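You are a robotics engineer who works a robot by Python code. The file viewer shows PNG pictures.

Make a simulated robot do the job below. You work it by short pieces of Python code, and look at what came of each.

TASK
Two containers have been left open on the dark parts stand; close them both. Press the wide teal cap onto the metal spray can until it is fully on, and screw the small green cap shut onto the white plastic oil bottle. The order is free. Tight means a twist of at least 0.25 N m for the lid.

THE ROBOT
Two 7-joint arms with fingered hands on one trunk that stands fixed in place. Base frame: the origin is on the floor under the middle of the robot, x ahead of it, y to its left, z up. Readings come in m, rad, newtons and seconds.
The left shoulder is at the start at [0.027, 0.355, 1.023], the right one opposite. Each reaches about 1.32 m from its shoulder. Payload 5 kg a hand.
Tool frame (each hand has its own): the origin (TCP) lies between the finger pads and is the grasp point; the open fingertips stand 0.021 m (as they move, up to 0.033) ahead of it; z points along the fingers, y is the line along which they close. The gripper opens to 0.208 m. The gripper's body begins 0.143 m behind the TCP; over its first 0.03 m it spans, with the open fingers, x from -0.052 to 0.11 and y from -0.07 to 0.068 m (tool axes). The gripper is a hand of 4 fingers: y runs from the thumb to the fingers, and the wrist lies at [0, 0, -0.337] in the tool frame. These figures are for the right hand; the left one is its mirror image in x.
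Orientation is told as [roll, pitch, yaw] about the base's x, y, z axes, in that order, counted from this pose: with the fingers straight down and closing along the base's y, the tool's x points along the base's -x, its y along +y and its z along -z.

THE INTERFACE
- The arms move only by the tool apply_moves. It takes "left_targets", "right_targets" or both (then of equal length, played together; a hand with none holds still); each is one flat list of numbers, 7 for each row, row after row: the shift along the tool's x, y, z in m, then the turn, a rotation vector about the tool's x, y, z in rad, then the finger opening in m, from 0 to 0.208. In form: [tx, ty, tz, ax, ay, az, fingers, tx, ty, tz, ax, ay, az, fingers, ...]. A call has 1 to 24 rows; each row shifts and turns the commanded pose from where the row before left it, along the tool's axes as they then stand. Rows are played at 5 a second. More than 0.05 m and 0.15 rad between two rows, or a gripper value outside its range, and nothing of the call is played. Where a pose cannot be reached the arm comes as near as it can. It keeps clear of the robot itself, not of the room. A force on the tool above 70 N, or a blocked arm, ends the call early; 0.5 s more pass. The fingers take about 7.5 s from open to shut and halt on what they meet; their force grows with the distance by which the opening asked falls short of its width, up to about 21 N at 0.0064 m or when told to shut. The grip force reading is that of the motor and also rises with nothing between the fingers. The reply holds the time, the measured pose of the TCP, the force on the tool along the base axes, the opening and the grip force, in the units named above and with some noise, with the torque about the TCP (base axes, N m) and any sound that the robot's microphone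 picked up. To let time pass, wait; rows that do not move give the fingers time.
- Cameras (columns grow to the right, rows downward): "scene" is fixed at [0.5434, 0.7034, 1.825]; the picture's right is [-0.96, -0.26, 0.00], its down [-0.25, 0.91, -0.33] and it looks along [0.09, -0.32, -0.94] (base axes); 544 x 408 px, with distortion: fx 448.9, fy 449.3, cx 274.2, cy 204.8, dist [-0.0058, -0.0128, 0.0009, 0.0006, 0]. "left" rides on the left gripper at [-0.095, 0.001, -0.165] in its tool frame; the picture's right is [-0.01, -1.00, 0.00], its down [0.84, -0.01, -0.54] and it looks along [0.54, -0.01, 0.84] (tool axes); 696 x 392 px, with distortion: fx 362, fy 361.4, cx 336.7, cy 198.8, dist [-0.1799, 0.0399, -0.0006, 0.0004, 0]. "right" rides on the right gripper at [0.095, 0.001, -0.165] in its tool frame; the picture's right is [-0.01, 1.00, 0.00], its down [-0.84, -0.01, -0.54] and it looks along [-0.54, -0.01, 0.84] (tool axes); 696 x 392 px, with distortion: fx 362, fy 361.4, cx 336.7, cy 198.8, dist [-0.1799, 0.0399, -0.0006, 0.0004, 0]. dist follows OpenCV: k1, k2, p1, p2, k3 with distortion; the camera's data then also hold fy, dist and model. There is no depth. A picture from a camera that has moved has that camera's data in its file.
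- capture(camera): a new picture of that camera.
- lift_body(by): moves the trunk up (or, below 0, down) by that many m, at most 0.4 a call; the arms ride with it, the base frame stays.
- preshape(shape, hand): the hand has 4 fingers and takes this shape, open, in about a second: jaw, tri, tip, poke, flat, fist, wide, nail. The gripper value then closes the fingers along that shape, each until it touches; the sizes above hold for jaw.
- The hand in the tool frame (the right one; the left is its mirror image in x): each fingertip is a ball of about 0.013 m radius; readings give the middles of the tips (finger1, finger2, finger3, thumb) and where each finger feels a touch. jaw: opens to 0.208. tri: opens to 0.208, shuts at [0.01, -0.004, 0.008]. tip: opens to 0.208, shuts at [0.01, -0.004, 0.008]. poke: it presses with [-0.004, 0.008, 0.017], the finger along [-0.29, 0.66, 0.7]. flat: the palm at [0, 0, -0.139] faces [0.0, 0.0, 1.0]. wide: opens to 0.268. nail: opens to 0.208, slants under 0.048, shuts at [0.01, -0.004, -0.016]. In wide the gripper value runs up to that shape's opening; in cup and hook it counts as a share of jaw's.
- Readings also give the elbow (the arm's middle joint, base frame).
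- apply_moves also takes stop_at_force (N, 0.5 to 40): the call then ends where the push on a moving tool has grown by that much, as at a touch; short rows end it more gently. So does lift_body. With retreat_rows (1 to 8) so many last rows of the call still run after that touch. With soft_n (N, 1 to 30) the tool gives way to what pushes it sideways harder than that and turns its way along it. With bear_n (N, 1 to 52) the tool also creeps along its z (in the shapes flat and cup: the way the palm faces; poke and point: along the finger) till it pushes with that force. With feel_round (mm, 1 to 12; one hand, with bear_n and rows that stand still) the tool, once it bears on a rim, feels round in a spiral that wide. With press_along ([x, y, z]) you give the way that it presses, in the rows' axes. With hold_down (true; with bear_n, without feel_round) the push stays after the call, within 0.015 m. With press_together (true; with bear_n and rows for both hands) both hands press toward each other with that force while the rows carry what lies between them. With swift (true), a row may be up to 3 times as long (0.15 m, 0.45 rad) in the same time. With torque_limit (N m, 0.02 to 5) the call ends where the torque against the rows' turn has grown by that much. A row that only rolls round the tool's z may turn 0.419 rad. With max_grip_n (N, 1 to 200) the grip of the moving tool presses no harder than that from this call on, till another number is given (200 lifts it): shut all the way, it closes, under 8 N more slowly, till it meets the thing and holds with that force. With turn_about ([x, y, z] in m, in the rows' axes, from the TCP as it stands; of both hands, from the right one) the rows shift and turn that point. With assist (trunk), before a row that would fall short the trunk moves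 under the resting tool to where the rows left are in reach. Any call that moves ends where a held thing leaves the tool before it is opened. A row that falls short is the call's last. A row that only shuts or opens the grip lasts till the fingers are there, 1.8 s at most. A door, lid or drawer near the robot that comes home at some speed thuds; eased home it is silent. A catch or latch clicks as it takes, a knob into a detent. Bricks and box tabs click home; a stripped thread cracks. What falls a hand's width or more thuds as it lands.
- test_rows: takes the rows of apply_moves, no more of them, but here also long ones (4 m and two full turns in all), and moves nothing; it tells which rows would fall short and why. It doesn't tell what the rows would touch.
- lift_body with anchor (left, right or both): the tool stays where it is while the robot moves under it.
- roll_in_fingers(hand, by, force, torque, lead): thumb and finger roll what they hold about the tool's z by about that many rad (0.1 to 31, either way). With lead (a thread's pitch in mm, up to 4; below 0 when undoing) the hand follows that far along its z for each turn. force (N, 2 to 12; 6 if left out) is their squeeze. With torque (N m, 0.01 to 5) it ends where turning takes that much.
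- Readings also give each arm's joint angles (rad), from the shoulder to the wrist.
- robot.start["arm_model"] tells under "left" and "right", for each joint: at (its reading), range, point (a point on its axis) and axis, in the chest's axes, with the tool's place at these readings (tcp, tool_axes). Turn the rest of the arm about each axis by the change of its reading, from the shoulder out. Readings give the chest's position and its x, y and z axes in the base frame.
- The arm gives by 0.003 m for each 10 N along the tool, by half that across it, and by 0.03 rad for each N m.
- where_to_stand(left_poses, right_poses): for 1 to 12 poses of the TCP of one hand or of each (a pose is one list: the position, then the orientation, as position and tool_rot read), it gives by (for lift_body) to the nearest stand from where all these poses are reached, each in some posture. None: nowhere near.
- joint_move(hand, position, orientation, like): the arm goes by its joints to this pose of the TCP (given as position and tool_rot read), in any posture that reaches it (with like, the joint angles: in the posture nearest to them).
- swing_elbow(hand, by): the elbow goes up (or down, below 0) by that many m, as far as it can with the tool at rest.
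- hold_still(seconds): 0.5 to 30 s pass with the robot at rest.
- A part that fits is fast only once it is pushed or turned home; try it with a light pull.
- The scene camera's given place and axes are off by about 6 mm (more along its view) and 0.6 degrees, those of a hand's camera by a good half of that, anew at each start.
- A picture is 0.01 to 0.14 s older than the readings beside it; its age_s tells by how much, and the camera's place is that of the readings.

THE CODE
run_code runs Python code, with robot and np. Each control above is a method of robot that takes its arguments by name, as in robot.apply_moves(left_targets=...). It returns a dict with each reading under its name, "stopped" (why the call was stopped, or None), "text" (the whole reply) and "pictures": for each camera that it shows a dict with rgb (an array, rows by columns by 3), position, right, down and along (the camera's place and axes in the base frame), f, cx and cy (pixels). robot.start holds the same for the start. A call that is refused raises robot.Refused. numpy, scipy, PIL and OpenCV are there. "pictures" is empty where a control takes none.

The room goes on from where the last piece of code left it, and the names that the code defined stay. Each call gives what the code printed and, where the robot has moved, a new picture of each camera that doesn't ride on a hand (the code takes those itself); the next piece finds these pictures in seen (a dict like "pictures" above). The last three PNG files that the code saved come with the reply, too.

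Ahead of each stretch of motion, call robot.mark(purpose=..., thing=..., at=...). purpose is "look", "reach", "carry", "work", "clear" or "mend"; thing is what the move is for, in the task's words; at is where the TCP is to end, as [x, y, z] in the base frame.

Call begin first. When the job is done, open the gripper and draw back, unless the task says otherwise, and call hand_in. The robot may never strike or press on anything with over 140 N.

Request:
begin()

```text
The code runs in /workdir/runs/start0.
time_s: 0.0
left_position: [0.4163, 0.8361, 1.0623]
left_tool_rot: [0.0, 0.0, 0.716]
left_contact_force: [0.0, -0.9, -0.1]
left_ft_torque: [0.01, 0.01, -0.03]
left_opening: 0.2077
left_grip_force: 0.0
left_shape: jaw
left_fingertips: [[-0.0291, 0.1168, 0.0079], [0.0289, 0.1172, 0.0087], [0.0285, -0.1173, 0.0075], [-0.0282, -0.1169, 0.0081]]
left_joint angles: [0.407, 2.147, -0.178, 1.639, -1.012, 1.766, -0.895]
left_elbow: [-0.0399, 0.7865, 1.2882]
right_position: [0.5481, 0.1591, 1.15]
right_tool_rot: [0.001, -0.001, 0.716]
right_contact_force: [0.4, 0.1, -1.3]
right_ft_torque: [0.01, -0.02, 0.0]
right_opening: 0.2078
right_grip_force: 0.1
right_shape: jaw
right_fingertips: [[0.0291, 0.1156, 0.0088], [-0.0283, 0.1164, 0.0091], [-0.0291, -0.1158, 0.0083], [0.0293, -0.1164, 0.008]]
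right_joint angles: [2.232, -0.096, -1.431, 1.136, -1.004, 1.874, 2.222]
right_elbow: [0.4301, -0.2692, 1.3235]
trunk travel left (down, up): [-0.401, 0.22]
chest position: [0.0067, 0.0012, 1.0231]
chest axes: [[0.9997, 0.0, -0.0258], [0.0, 1.0, 0.0], [0.0258, 0.0, 0.9997]]
at 0 s; pictures: scene
```

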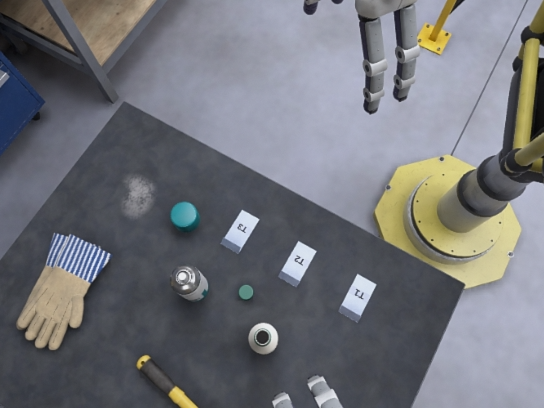

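```python
import cv2, json
from PIL import Image
s=robot.start
for k,v in s.items():
    if k not in('pictures','text'): print(k,v)
P={}
for c in ['scene','left','right']:
    r=robot.capture(camera=c)
    p=r['pictures'][c];P[c]=p
    print(c,{k:v for k,v in p.items() if k!='rgb'})
    im=Image.fromarray(p['rgb']);im.resize((im.width*2,im.height*2),Image.LANCZOS).save(c+'.png')
```

```text
stopped None
time_s 0.0
left_position [0.4163, 0.8361, 1.0623]
left_tool_rot [0.0, 0.0, 0.716]
left_contact_force [0.0, -0.9, -0.1]
left_ft_torque [0.01, 0.01, -0.03]
left_opening 0.2077
left_grip_force 0.0
left_shape jaw
left_fingertips [[-0.0291, 0.1168, 0.0079], [0.0289, 0.1172, 0.0087], [0.0285, -0.1173, 0.0075], [-0.0282, -0.1169, 0.0081]]
left_joint angles [0.407, 2.147, -0.178, 1.639, -1.012, 1.766, -0.895]
left_elbow [-0.0399, 0.7865, 1.2882]
right_position [0.5481, 0.1591, 1.15]
right_tool_rot [0.001, -0.001, 0.716]
right_contact_force [0.4, 0.1, -1.3]
right_ft_torque [0.01, -0.02, 0.0]
right_opening 0.2078
right_grip_force 0.1
right_shape jaw
right_fingertips [[0.0291, 0.1156, 0.0088], [-0.0283, 0.1164, 0.0091], [-0.0291, -0.1158, 0.0083], [0.0293, -0.1164, 0.008]]
right_joint angles [2.232, -0.096, -1.431, 1.136, -1.004, 1.874, 2.222]
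right_elbow [0.4301, -0.2692, 1.3235]
trunk travel left (down, up) [-0.401, 0.22]
chest position [0.0067, 0.0012, 1.0231]
chest axes [[0.9997, 0.0, -0.0258], [0.0, 1.0, 0.0], [0.0258, 0.0, 0.9997]]
arm_model {'left': {'at': [0.40666, 2.14623, -0.1775, 1.63834, -1.01299, 1.76575, -0.89483], 'range': [[-1.15192, 2.96706], [-0.40143, 2.56563], [-2.56563, 2.56563], [0.03491, 2.51327], [-2.86234, 2.86234], [-2.00713, 2.00713], [-3.00197, 3.00197]], 'point': [[0.02, 0.2686, 0.0], [0.02, 0.3553, 0.0], [-0.0129, 0.4836, 0.0764], [-0.0539, 0.7865, 0.2641], [0.0873, 0.8237, 0.3162], [0.3992, 0.8363, 0.3862], [0.4006, 0.8363, 0.3312]], 'axis': [[0.0, -1.0, 0.0], [0.9184, 0.0, 0.3956], [0.2152, -0.839, -0.4997], [0.1644, 0.5356, -0.8283], [-0.975, -0.0393, -0.2189], [-0.04, 0.9992, -0.001], [-0.0258, -0.0001, 0.9997]], 'slides': [False, False, False, False, False, False, False], 'tcp': [0.4079, 0.8363, 0.0492], 'tool_axes': [[-0.7542, -0.6563, -0.0195], [-0.6561, 0.7545, -0.0169], [0.0258, 0.0001, -0.9997]]}, 'right': {'at': [2.23297, -0.09634, -1.43169, 1.13621, -1.00287, 1.87361, 2.2225], 'range': [[-1.15192, 2.96706], [-0.40143, 2.56563], [-2.56563, 2.56563], [0.03491, 2.51327], [-2.86234, 2.86234], [-2.00713, 2.00713], [-3.00197, 3.00197]], 'point': [[0.02, -0.2686, 0.0], [0.02, -0.3553, 0.0], [0.14, -0.3406, 0.0936], [0.4141, -0.2696, 0.3137], [0.4709, -0.1411, 0.3793], [0.5301, 0.1579, 0.4764], [0.5315, 0.1579, 0.4214]], 'axis': [[0.0, -1.0, 0.0], [0.6148, 0.0, -0.7887], [0.785, 0.0963, 0.6119], [-0.5983, -0.138, 0.7893], [0.185, 0.9346, 0.3037], [-0.9791, 0.202, -0.0253], [0.026, 0.0006, -0.9997]], 'slides': [False, False, False, False, False, False, False], 'tcp': [0.5389, 0.1581, 0.1394], 'tool_axes': [[-0.7543, -0.6562, -0.02], [-0.656, 0.7546, -0.0166], [0.026, 0.0006, -0.9997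]]}}
scene {'position': array([0.5434, 0.7034, 1.825 ]), 'right': array([-0.9643, -0.2649,  0.    ]), 'down': array([-0.2502,  0.911 , -0.3279]), 'along': array([ 0.0869, -0.3162, -0.9447]), 'f': 448.9, 'cx': 274.2, 'cy': 204.8, 'fy': 449.3, 'dist': array([-0.0058, -0.0128,  0.0009,  0.0006,  0.    ]), 'model': 'radial', 'age_s': 0.096}
left {'position': array([0.4863, 0.8988, 1.2269]), 'right': array([ 0.6664, -0.7456,  0.0011]), 'down': array([-0.6292, -0.5616,  0.5374]), 'along': array([-0.4001, -0.3587, -0.8433]), 'f': 362.0, 'cx': 336.7, 'cy': 198.8, 'fy': 361.4, 'dist': array([-0.1799,  0.0399, -0.0006,  0.0004,  0.    ]), 'model': 'radial', 'age_s': 0.084}
right {'position': array([0.4759, 0.0952, 1.3155]), 'right': array([-6.443e-01,  7.648e-01,  7.000e-04]), 'down': array([0.6445, 0.5426, 0.5386]), 'along': array([ 0.4116,  0.3475, -0.8425]), 'f': 362.0, 'cx': 336.7, 'cy': 198.8, 'fy': 361.4, 'dist': array([-0.1799,  0.0399, -0.0006,  0.0004,  0.    ]), 'model': 'radial', 'age_s': 0.068}
at 0 s; pictures: scene.png, left.png, right.png
```

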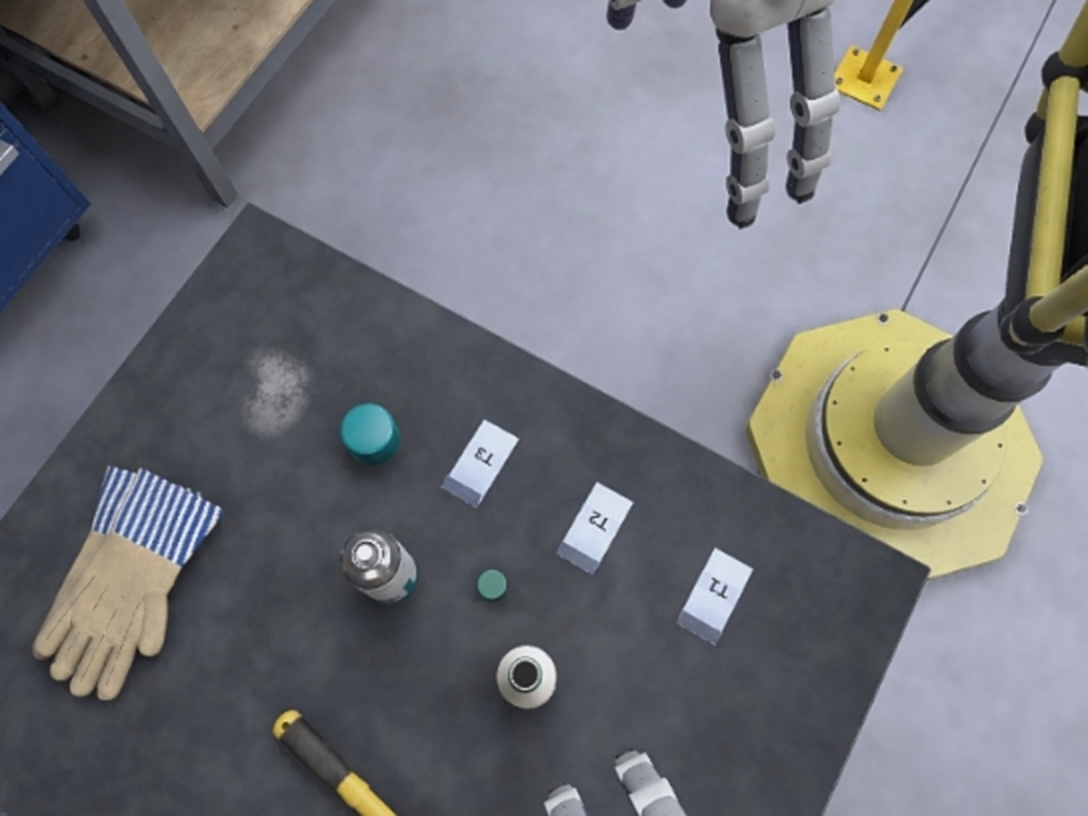

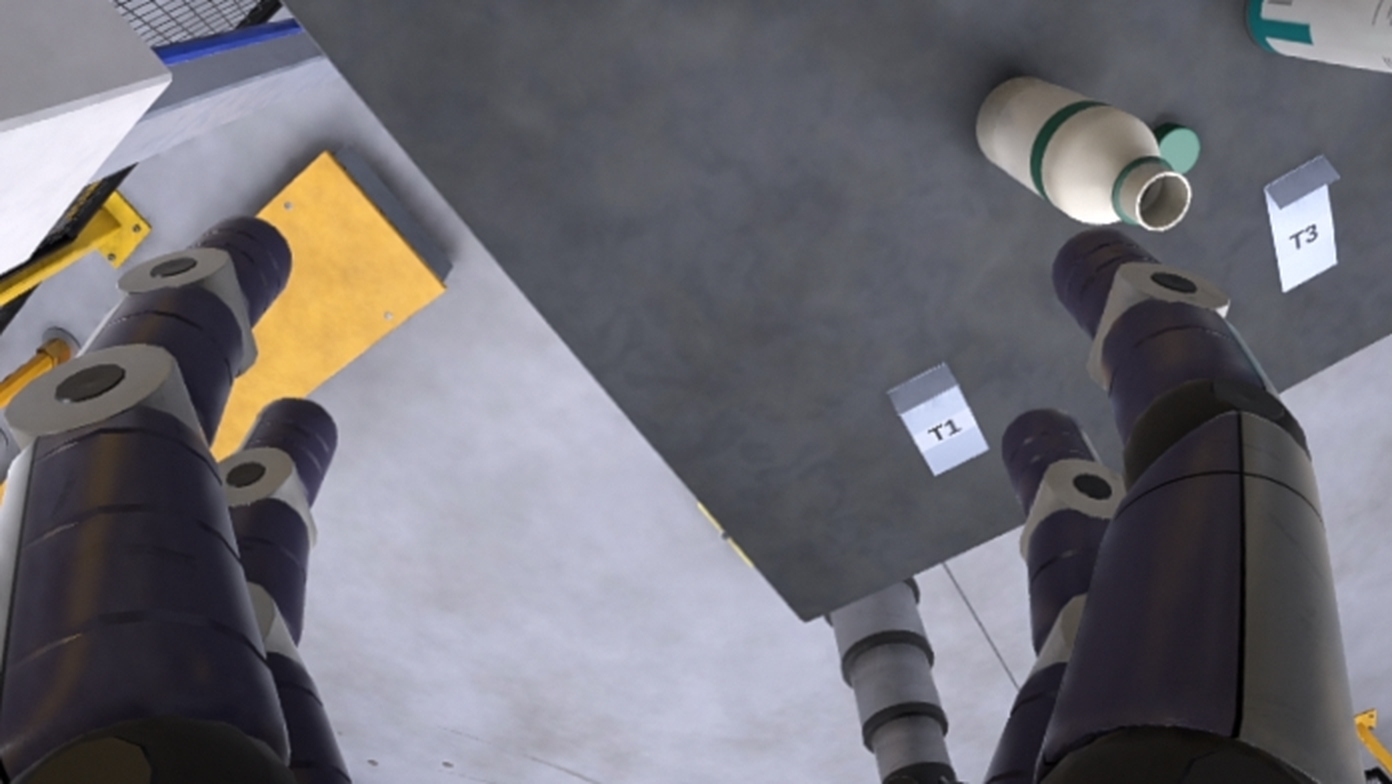

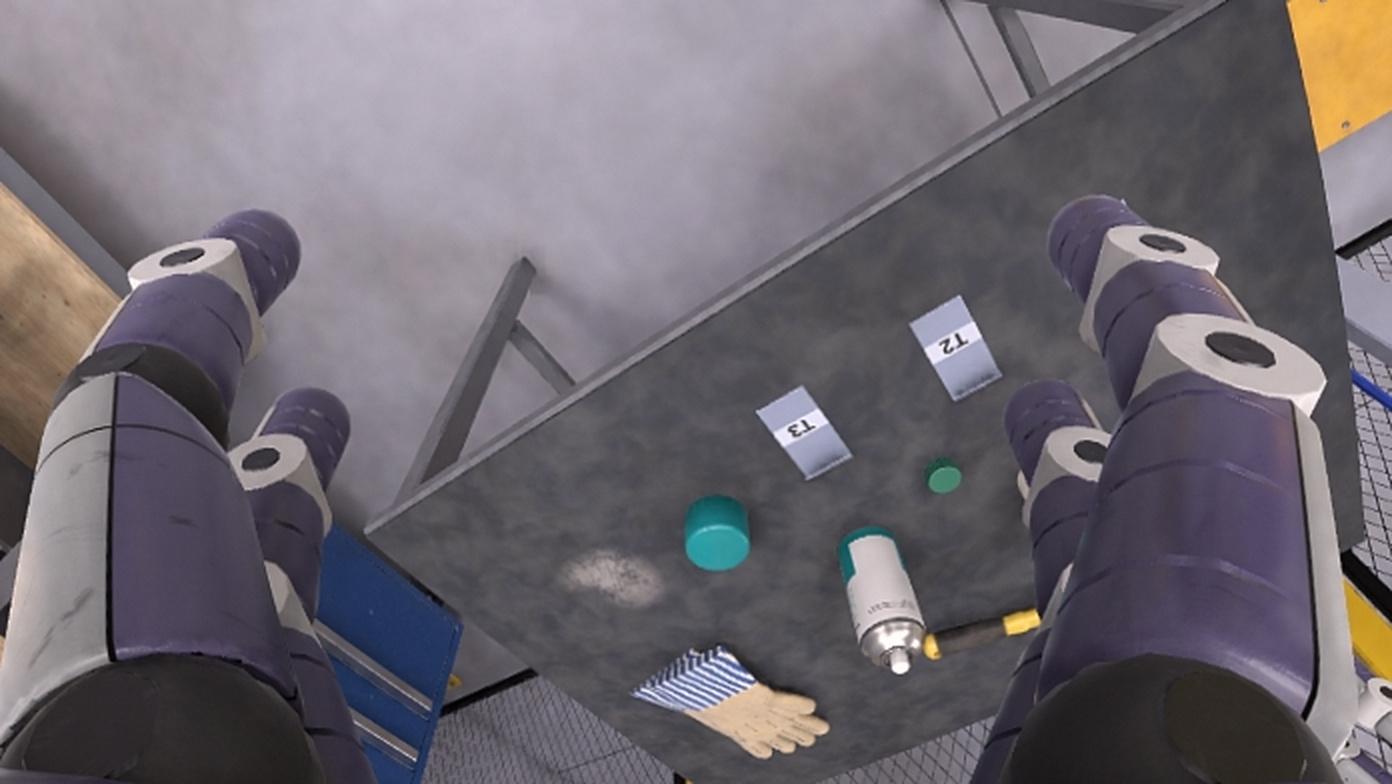

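```python
from scipy.spatial.transform import Rotation as Rot
from scipy.optimize import least_squares
def K(p): return np.array([[p['f'],0,p['cx']],[0,p['fy'],p['cy']],[0,0,1.]])
def RC(p):
    M=np.stack([p['right'],p['down'],p['along']],1)
    u,_,vt=np.linalg.svd(M);return u@vt
def ray(p,uv):
    x=cv2.undistortPointsIter(np.array([[uv]],float),K(p),np.array(p['dist']),None,None,(3,100,1e-9))[0,0]
    d=RC(p)@np.array([x[0],x[1],1]);return np.array(p['position']),d/np.linalg.norm(d)
def proj(p,X):
    X=np.atleast_2d(X).astype(float);c=(X-p['position'])@RC(p)
    return cv2.projectPoints(c,np.zeros(3),np.zeros(3),K(p),np.array(p['dist']))[0][:,0]
def onz(p,uv,z):
    o,d=ray(p,uv);return o+d*(z-o[2])/d[2]
def tri(obs):
    A=np.zeros((3,3));b=np.zeros(3);rs=[ray(p,uv) for p,uv in obs]
    for o,d in rs:
        M=np.eye(3)-np.outer(d,d);A+=M;b+=M@o
    X=np.linalg.solve(A,b)
    return X,[round(float(np.linalg.norm(np.cross(X-o,d))),4) for o,d in rs]
def avg(cam,n=6):
    ps=[robot.capture(camera=cam)['pictures'][cam] for i in range(n)]
    p=dict(ps[-1]);p['rgb']=np.mean([q['rgb'] for q in ps],0).round().astype(np.uint8)
    for k in('position','right','down','along'): p[k]=np.mean([q[k] for q in ps],0)
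    return p
def crop(p,box,sc,name=None,pts=None,grid=10):
    x0,y0,x1,y1=box
    im=cv2.resize(p['rgb'][y0:y1,x0:x1],None,fx=sc,fy=sc,interpolation=cv2.INTER_CUBIC)
    for x in range((x0+grid-1)//grid*grid,x1,grid):
        X=int((x-x0+.5)*sc);cv2.line(im,(X,0),(X,8),(255,255,0),1);cv2.putText(im,str(x),(X-12,20),0,.38,(255,255,0),1)
    for y in range((y0+grid-1)//grid*grid,y1,grid):
        Y=int((y-y0+.5)*sc);cv2.line(im,(0,Y),(8,Y),(255,255,0),1);cv2.putText(im,str(y),(10,Y+4),0,.38,(255,255,0),1)
    if pts is not None:
        for q in pts:
            X=int((q[0]-x0+.5)*sc);Y=int((q[1]-y0+.5)*sc)
            if 0<=X<im.shape[1] and 0<=Y<im.shape[0]: cv2.circle(im,(X,Y),1,(255,0,0),-1)
    if name: Image.fromarray(im).save(name)
    return im
np.set_printoptions(precision=4,suppress=True)
P0={c:avg(c) for c in ['scene','left','right']}
crop(P0['scene'],(160,190,300,365),7,'a.png')
crop(P0['left'],(475,0,696,130),6,'b.png')
crop(P0['right'],(330,215,500,350),7,'c.png')
print(robot.capture(camera='scene')['time_s'])
```

```text
Traceback (most recent call last):
  File "code2", line 45, in <module>
    print(robot.capture(camera='scene')['time_s'])
          ~~~~~~~~~~~~~~~~~~~~~~~~~~~~~^^^^^^^^^^
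KeyError: 'time_s'
at 0 s; pictures: a.png, b.png, c.png
```

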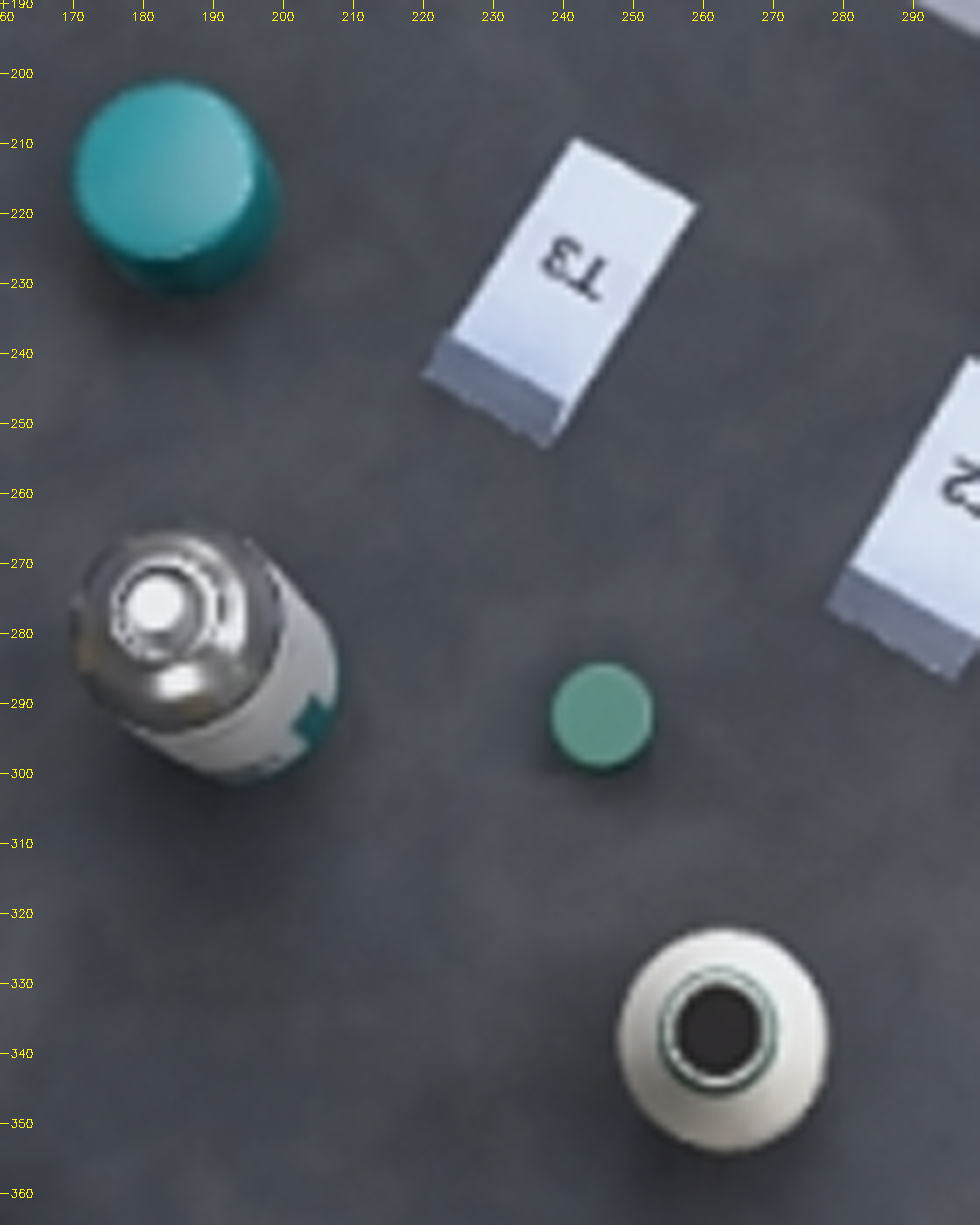

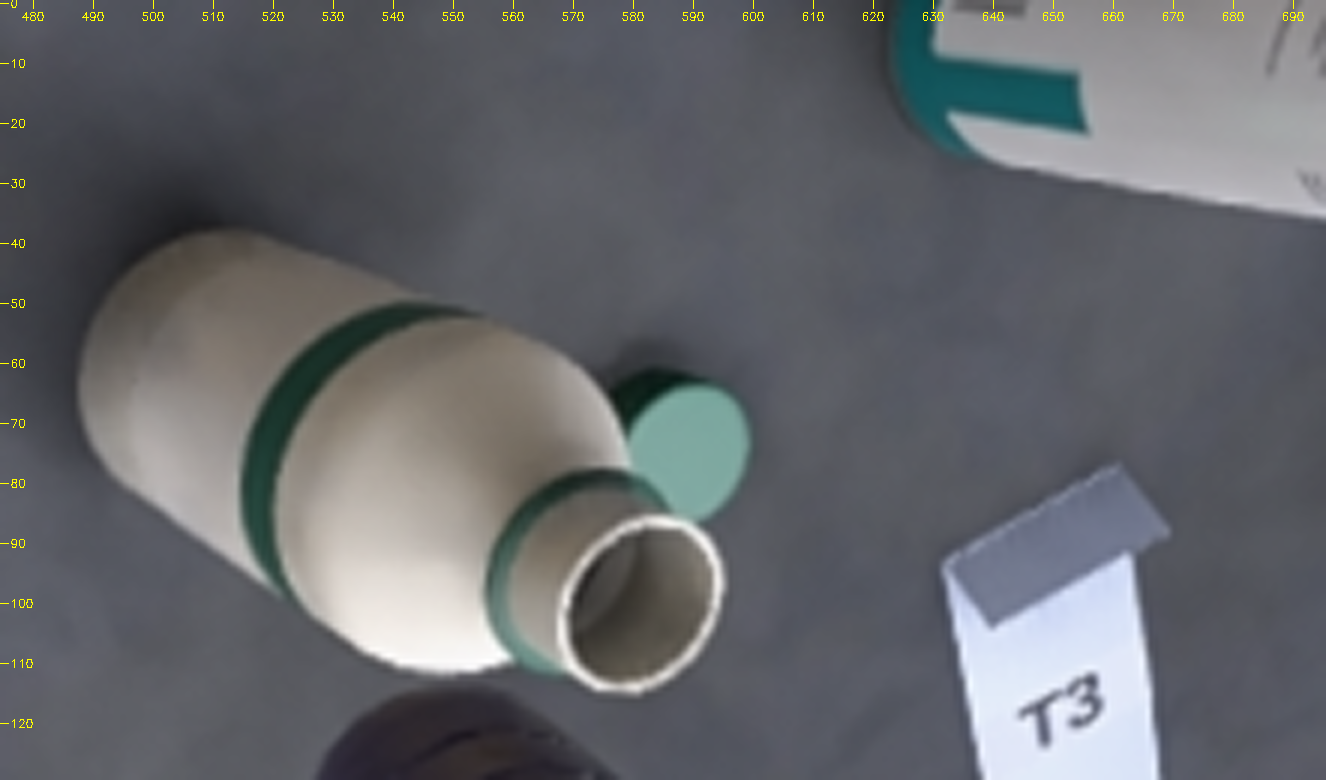

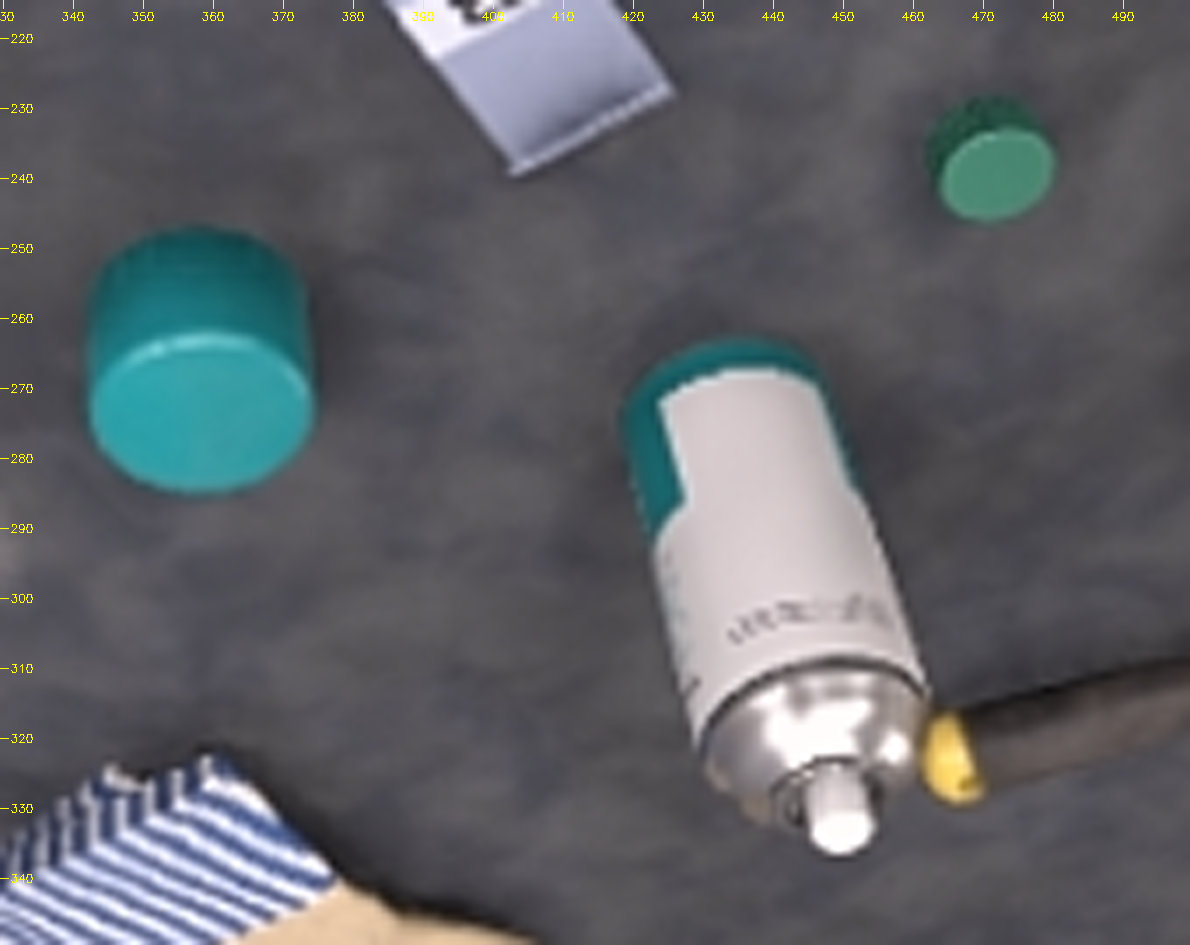

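```python
S,L,R=P0['scene'],P0['left'],P0['right']
obs={'gcap':[(S,(245.7,291.7)),(L,(589.2,75)),(R,(472,239.4))],
'teal':[(S,(183.2,213.9)),(R,(358.3,273.4))],
'noz':[(S,(181.7,275.8)),(R,(449.8,333))],
'mouth':[(S,(262.2,336.8)),(L,(581.3,100.2))],
't3a':[(S,(220,243)),(L,(661,76.5)),(R,(402.5,239.7))],
't3b':[(S,(238,253.5)),(L,(631.5,93.7)),(R,(426,228.2))],
'corner':[(S,(124.5,101.5)),(R,(183,266))],
'corner2':[(S,(464.5,284)),(R,(640,0))],
}
for k,o in obs.items():
    print(k,*tri(o))
    if len(o)==3:
        for i,j in((0,1),(0,2),(1,2)): print('   ',i,j,*tri([o[i],o[j]]))
```

```text
gcap [0.6444 0.5805 0.7745] [0.0061, 0.0037, 0.0042]
    0 1 [0.6495 0.5732 0.758 ] [0.0006, 0.0006]
    0 2 [0.6429 0.5767 0.7818] [0.0038, 0.0038]
    1 2 [0.643  0.5847 0.7738] [0.0015, 0.0015]
teal [0.8339 0.4455 0.8093] [0.0059, 0.0059]
noz [0.762  0.5983 0.9215] [0.0046, 0.0046]
mouth [0.577  0.6669 0.915 ] [0.0007, 0.0007]
t3a [0.7395 0.4829 0.7597] [0.0066, 0.0037, 0.004]
    0 1 [0.7461 0.4737 0.7437] [0.0003, 0.0003]
    0 2 [0.7374 0.48   0.768 ] [0.004, 0.004]
    1 2 [0.738  0.4871 0.7587] [0.0003, 0.0003]
t3b [0.6891 0.4964 0.7617] [0.0065, 0.0037, 0.004]
    0 1 [0.6947 0.4873 0.7454] [0.0002, 0.0002]
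    0 2 [0.6876 0.4934 0.77  ] [0.0039, 0.0039]
    1 2 [0.6875 0.5006 0.7609] [0.0004, 0.0004]
corner [1.1052 0.1764 0.7617] [0.0102, 0.0102]
corner2 [0.1731 0.4291 0.7907] [0.0073, 0.0073]
at 0 s; pictures: none, as the robot has not moved
```

```python
R0=np.diag([-1.,1,-1])
def Rt(rpy): return Rot.from_euler('xyz',rpy).as_matrix()@R0
def rpy(Rm): return Rot.from_matrix(Rm@R0.T).as_euler('xyz')
def pose(r,h): return np.array(r[h+'_position']),Rt(r[h+'_tool_rot'])
def sphere(p,C,rad,n=60):
    d=C-p['position'];D=np.linalg.norm(d);d=d/D
    a=np.cross(d,[.3,.5,.8]);a/=np.linalg.norm(a);b=np.cross(d,a)
    t=np.linspace(0,2*np.pi,n,endpoint=False)
    return proj(p,C-d*rad**2/D+rad*np.sqrt(1-(rad/D)**2)*(np.outer(np.cos(t),a)+np.outer(np.sin(t),b)))
tipsN=np.array([[0.029,0.117,0.008],[-0.029,0.117,0.008],[-0.029,-0.117,0.008],[0.029,-0.117,0.008]])
allp=[]
for h,nm in(('left','a.png'),('right','b.png')):
    t,Rm=pose(s,h);p=P0[h]
    print(h,Rm.T@(p['position']-t),'\n',Rm.T@RC(p))
    tp=t+np.array(s[h+'_fingertips'])@Rm.T
    pts=np.vstack([sphere(p,c,.013) for c in tp])
    a=crop(p,(80,90,190,250),6,pts=pts);b=crop(p,(485,90,595,250),6,pts=pts)
    Image.fromarray(np.hstack([a,b])).save(nm)
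    allp+= [sphere(S,c,.013,30) for c in tp]
allp=np.vstack(allp)
a=crop(S,(290,0,430,120),7,pts=allp);b=crop(S,(240,360,380,408),7,pts=allp)
Image.fromarray(np.vstack([a,b])).save('c.png')
```

```text
left [-0.094   0.0014 -0.1646] 
 [[-0.0133  0.8433  0.5373]
 [-0.9999 -0.0107 -0.0081]
 [-0.001  -0.5374  0.8433]]
right [ 0.0962 -0.0007 -0.1656] 
 [[-0.0159 -0.843  -0.5378]
 [ 0.9999 -0.0132 -0.0088]
 [ 0.0004 -0.5378  0.8431]]
at 0 s; pictures: a.png, b.png, c.png
```

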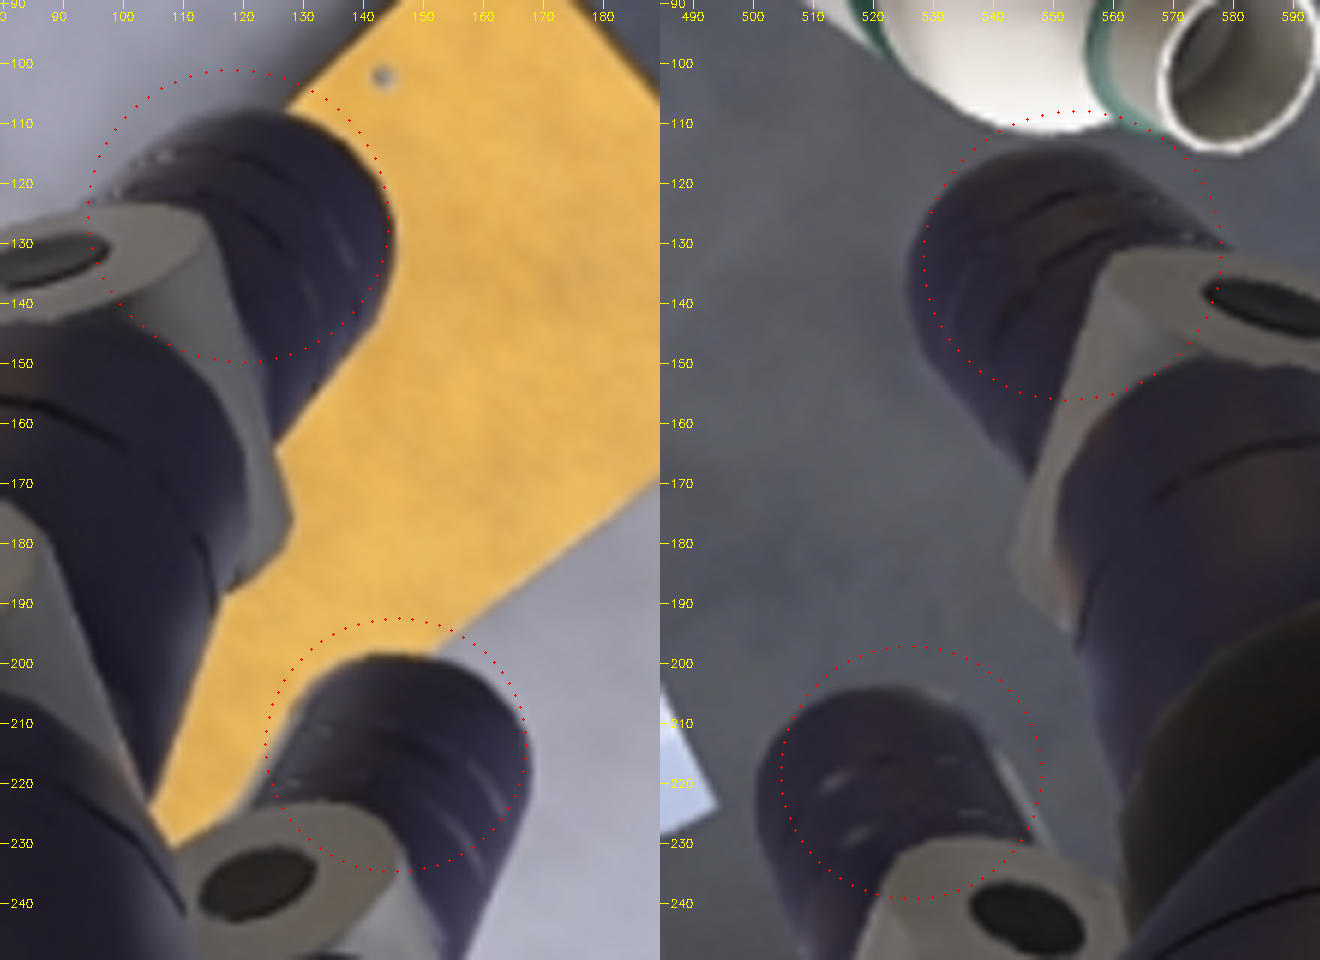

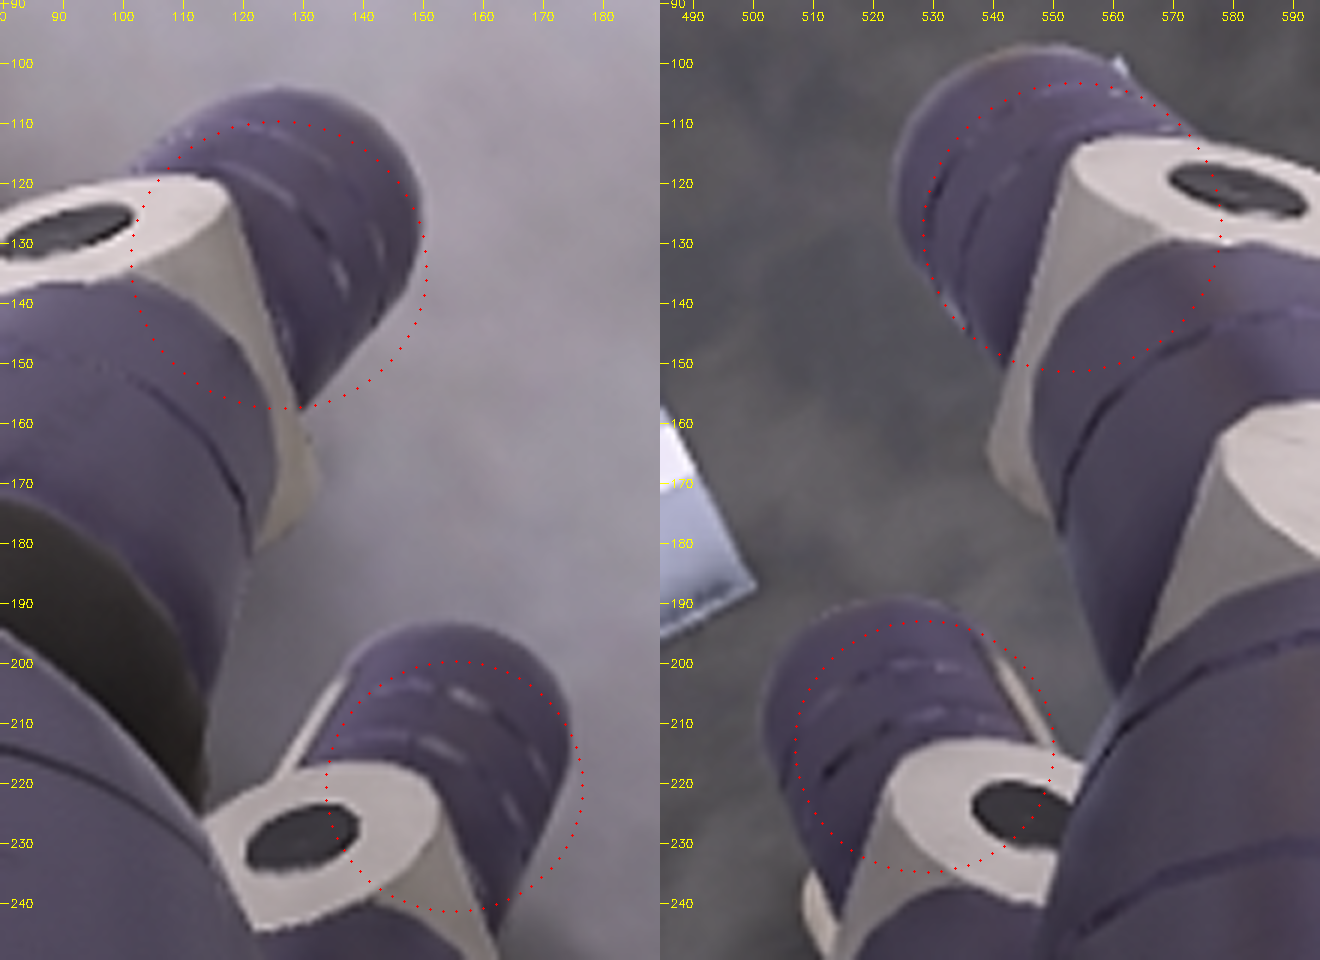

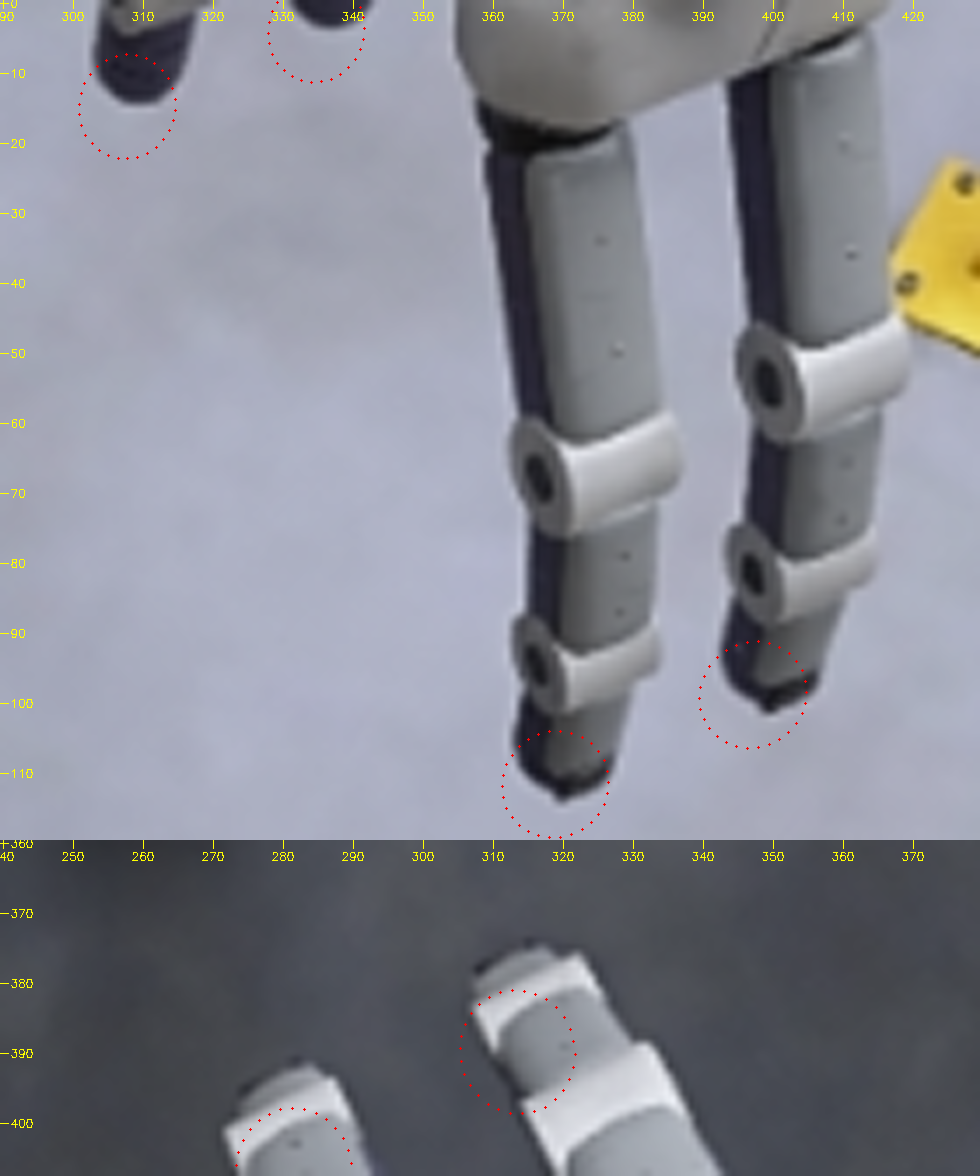

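```python
from scipy.ndimage import map_coordinates, gaussian_filter1d
def edge(p,pts,nrm,w=2.5,minG=3,sign=0):
    im=p['rgb'].astype(float);out=[]
    ts=np.arange(-w-1,w+1.001,.1)
    for q,n in zip(pts,nrm):
        xy=q[None]+ts[:,None]*n[None]
        v=np.stack([map_coordinates(im[...,c],[xy[:,1],xy[:,0]],order=1,mode='nearest') for c in range(3)],1)
        g3=gaussian_filter1d(v,5,axis=0,order=1)*10
        g=np.linalg.norm(g3,axis=1) if sign==0 else sign*g3.sum(1)/1.73
        g[:10]=0;g[-10:]=0
        i=g.argmax()
        if g[i]>minG and 10<i<len(ts)-11: out.append(xy[i])
    return np.array(out).reshape(-1,2)
def normals(pts):
    t=np.roll(pts,-1,0)-np.roll(pts,1,0);n=np.stack([t[:,1],-t[:,0]],1);n/=np.linalg.norm(n,axis=1)[:,None]
    if np.mean(np.sum(n*(pts-pts.mean(0)),1))<0:n=-n
    return n
def arc(p,pts,a0,a1,**k):
    n=normals(pts);a=np.degrees(np.arctan2(n[:,1],n[:,0]));m=((a-a0)%360)<=(a1-a0)
    return edge(p,pts[m],n[m],**k)
for c in P0:P0[c]['cam']=c
SPH=[]
for h,nm in(('left','a.png'),('right','b.png')):
    t,Rm=pose(s,h);p=P0[h];al=[]
    for tp in tipsN:
        C=t+Rm@tp;pts=sphere(p,C,.013);c=pts.mean(0)
        if h=='left': off=(0.5,6.3) if c[0]<340 else(-3,6.3)
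        else: off=(-1,-5.7) if c[0]<340 else(-5.5,-5)
        e=arc(p,pts+off,*((-115,10) if c[0]<340 else(170,295)),w=3)
        SPH.append((p,C,e));al.append(e)
    al=np.vstack(al)
    Image.fromarray(np.hstack([crop(p,(80,90,190,250),6,pts=al),crop(p,(485,90,595,250),6,pts=al)])).save(nm)
a=crop(S,(270,230,390,330),6);b=crop(L,(420,160,540,260),6);c=crop(R,(370,140,510,250),5);d=crop(L,(600,60,696,160),6)
W=np.zeros((1200,1440,3),np.uint8);W[:600,:720]=a;W[:600,720:]=b;W[600:1150,:700]=c;W[600:,720:720+576]=d
Image.fromarray(W).save('c.png')
```

```text
at 0 s; pictures: a.png, b.png, c.png
```

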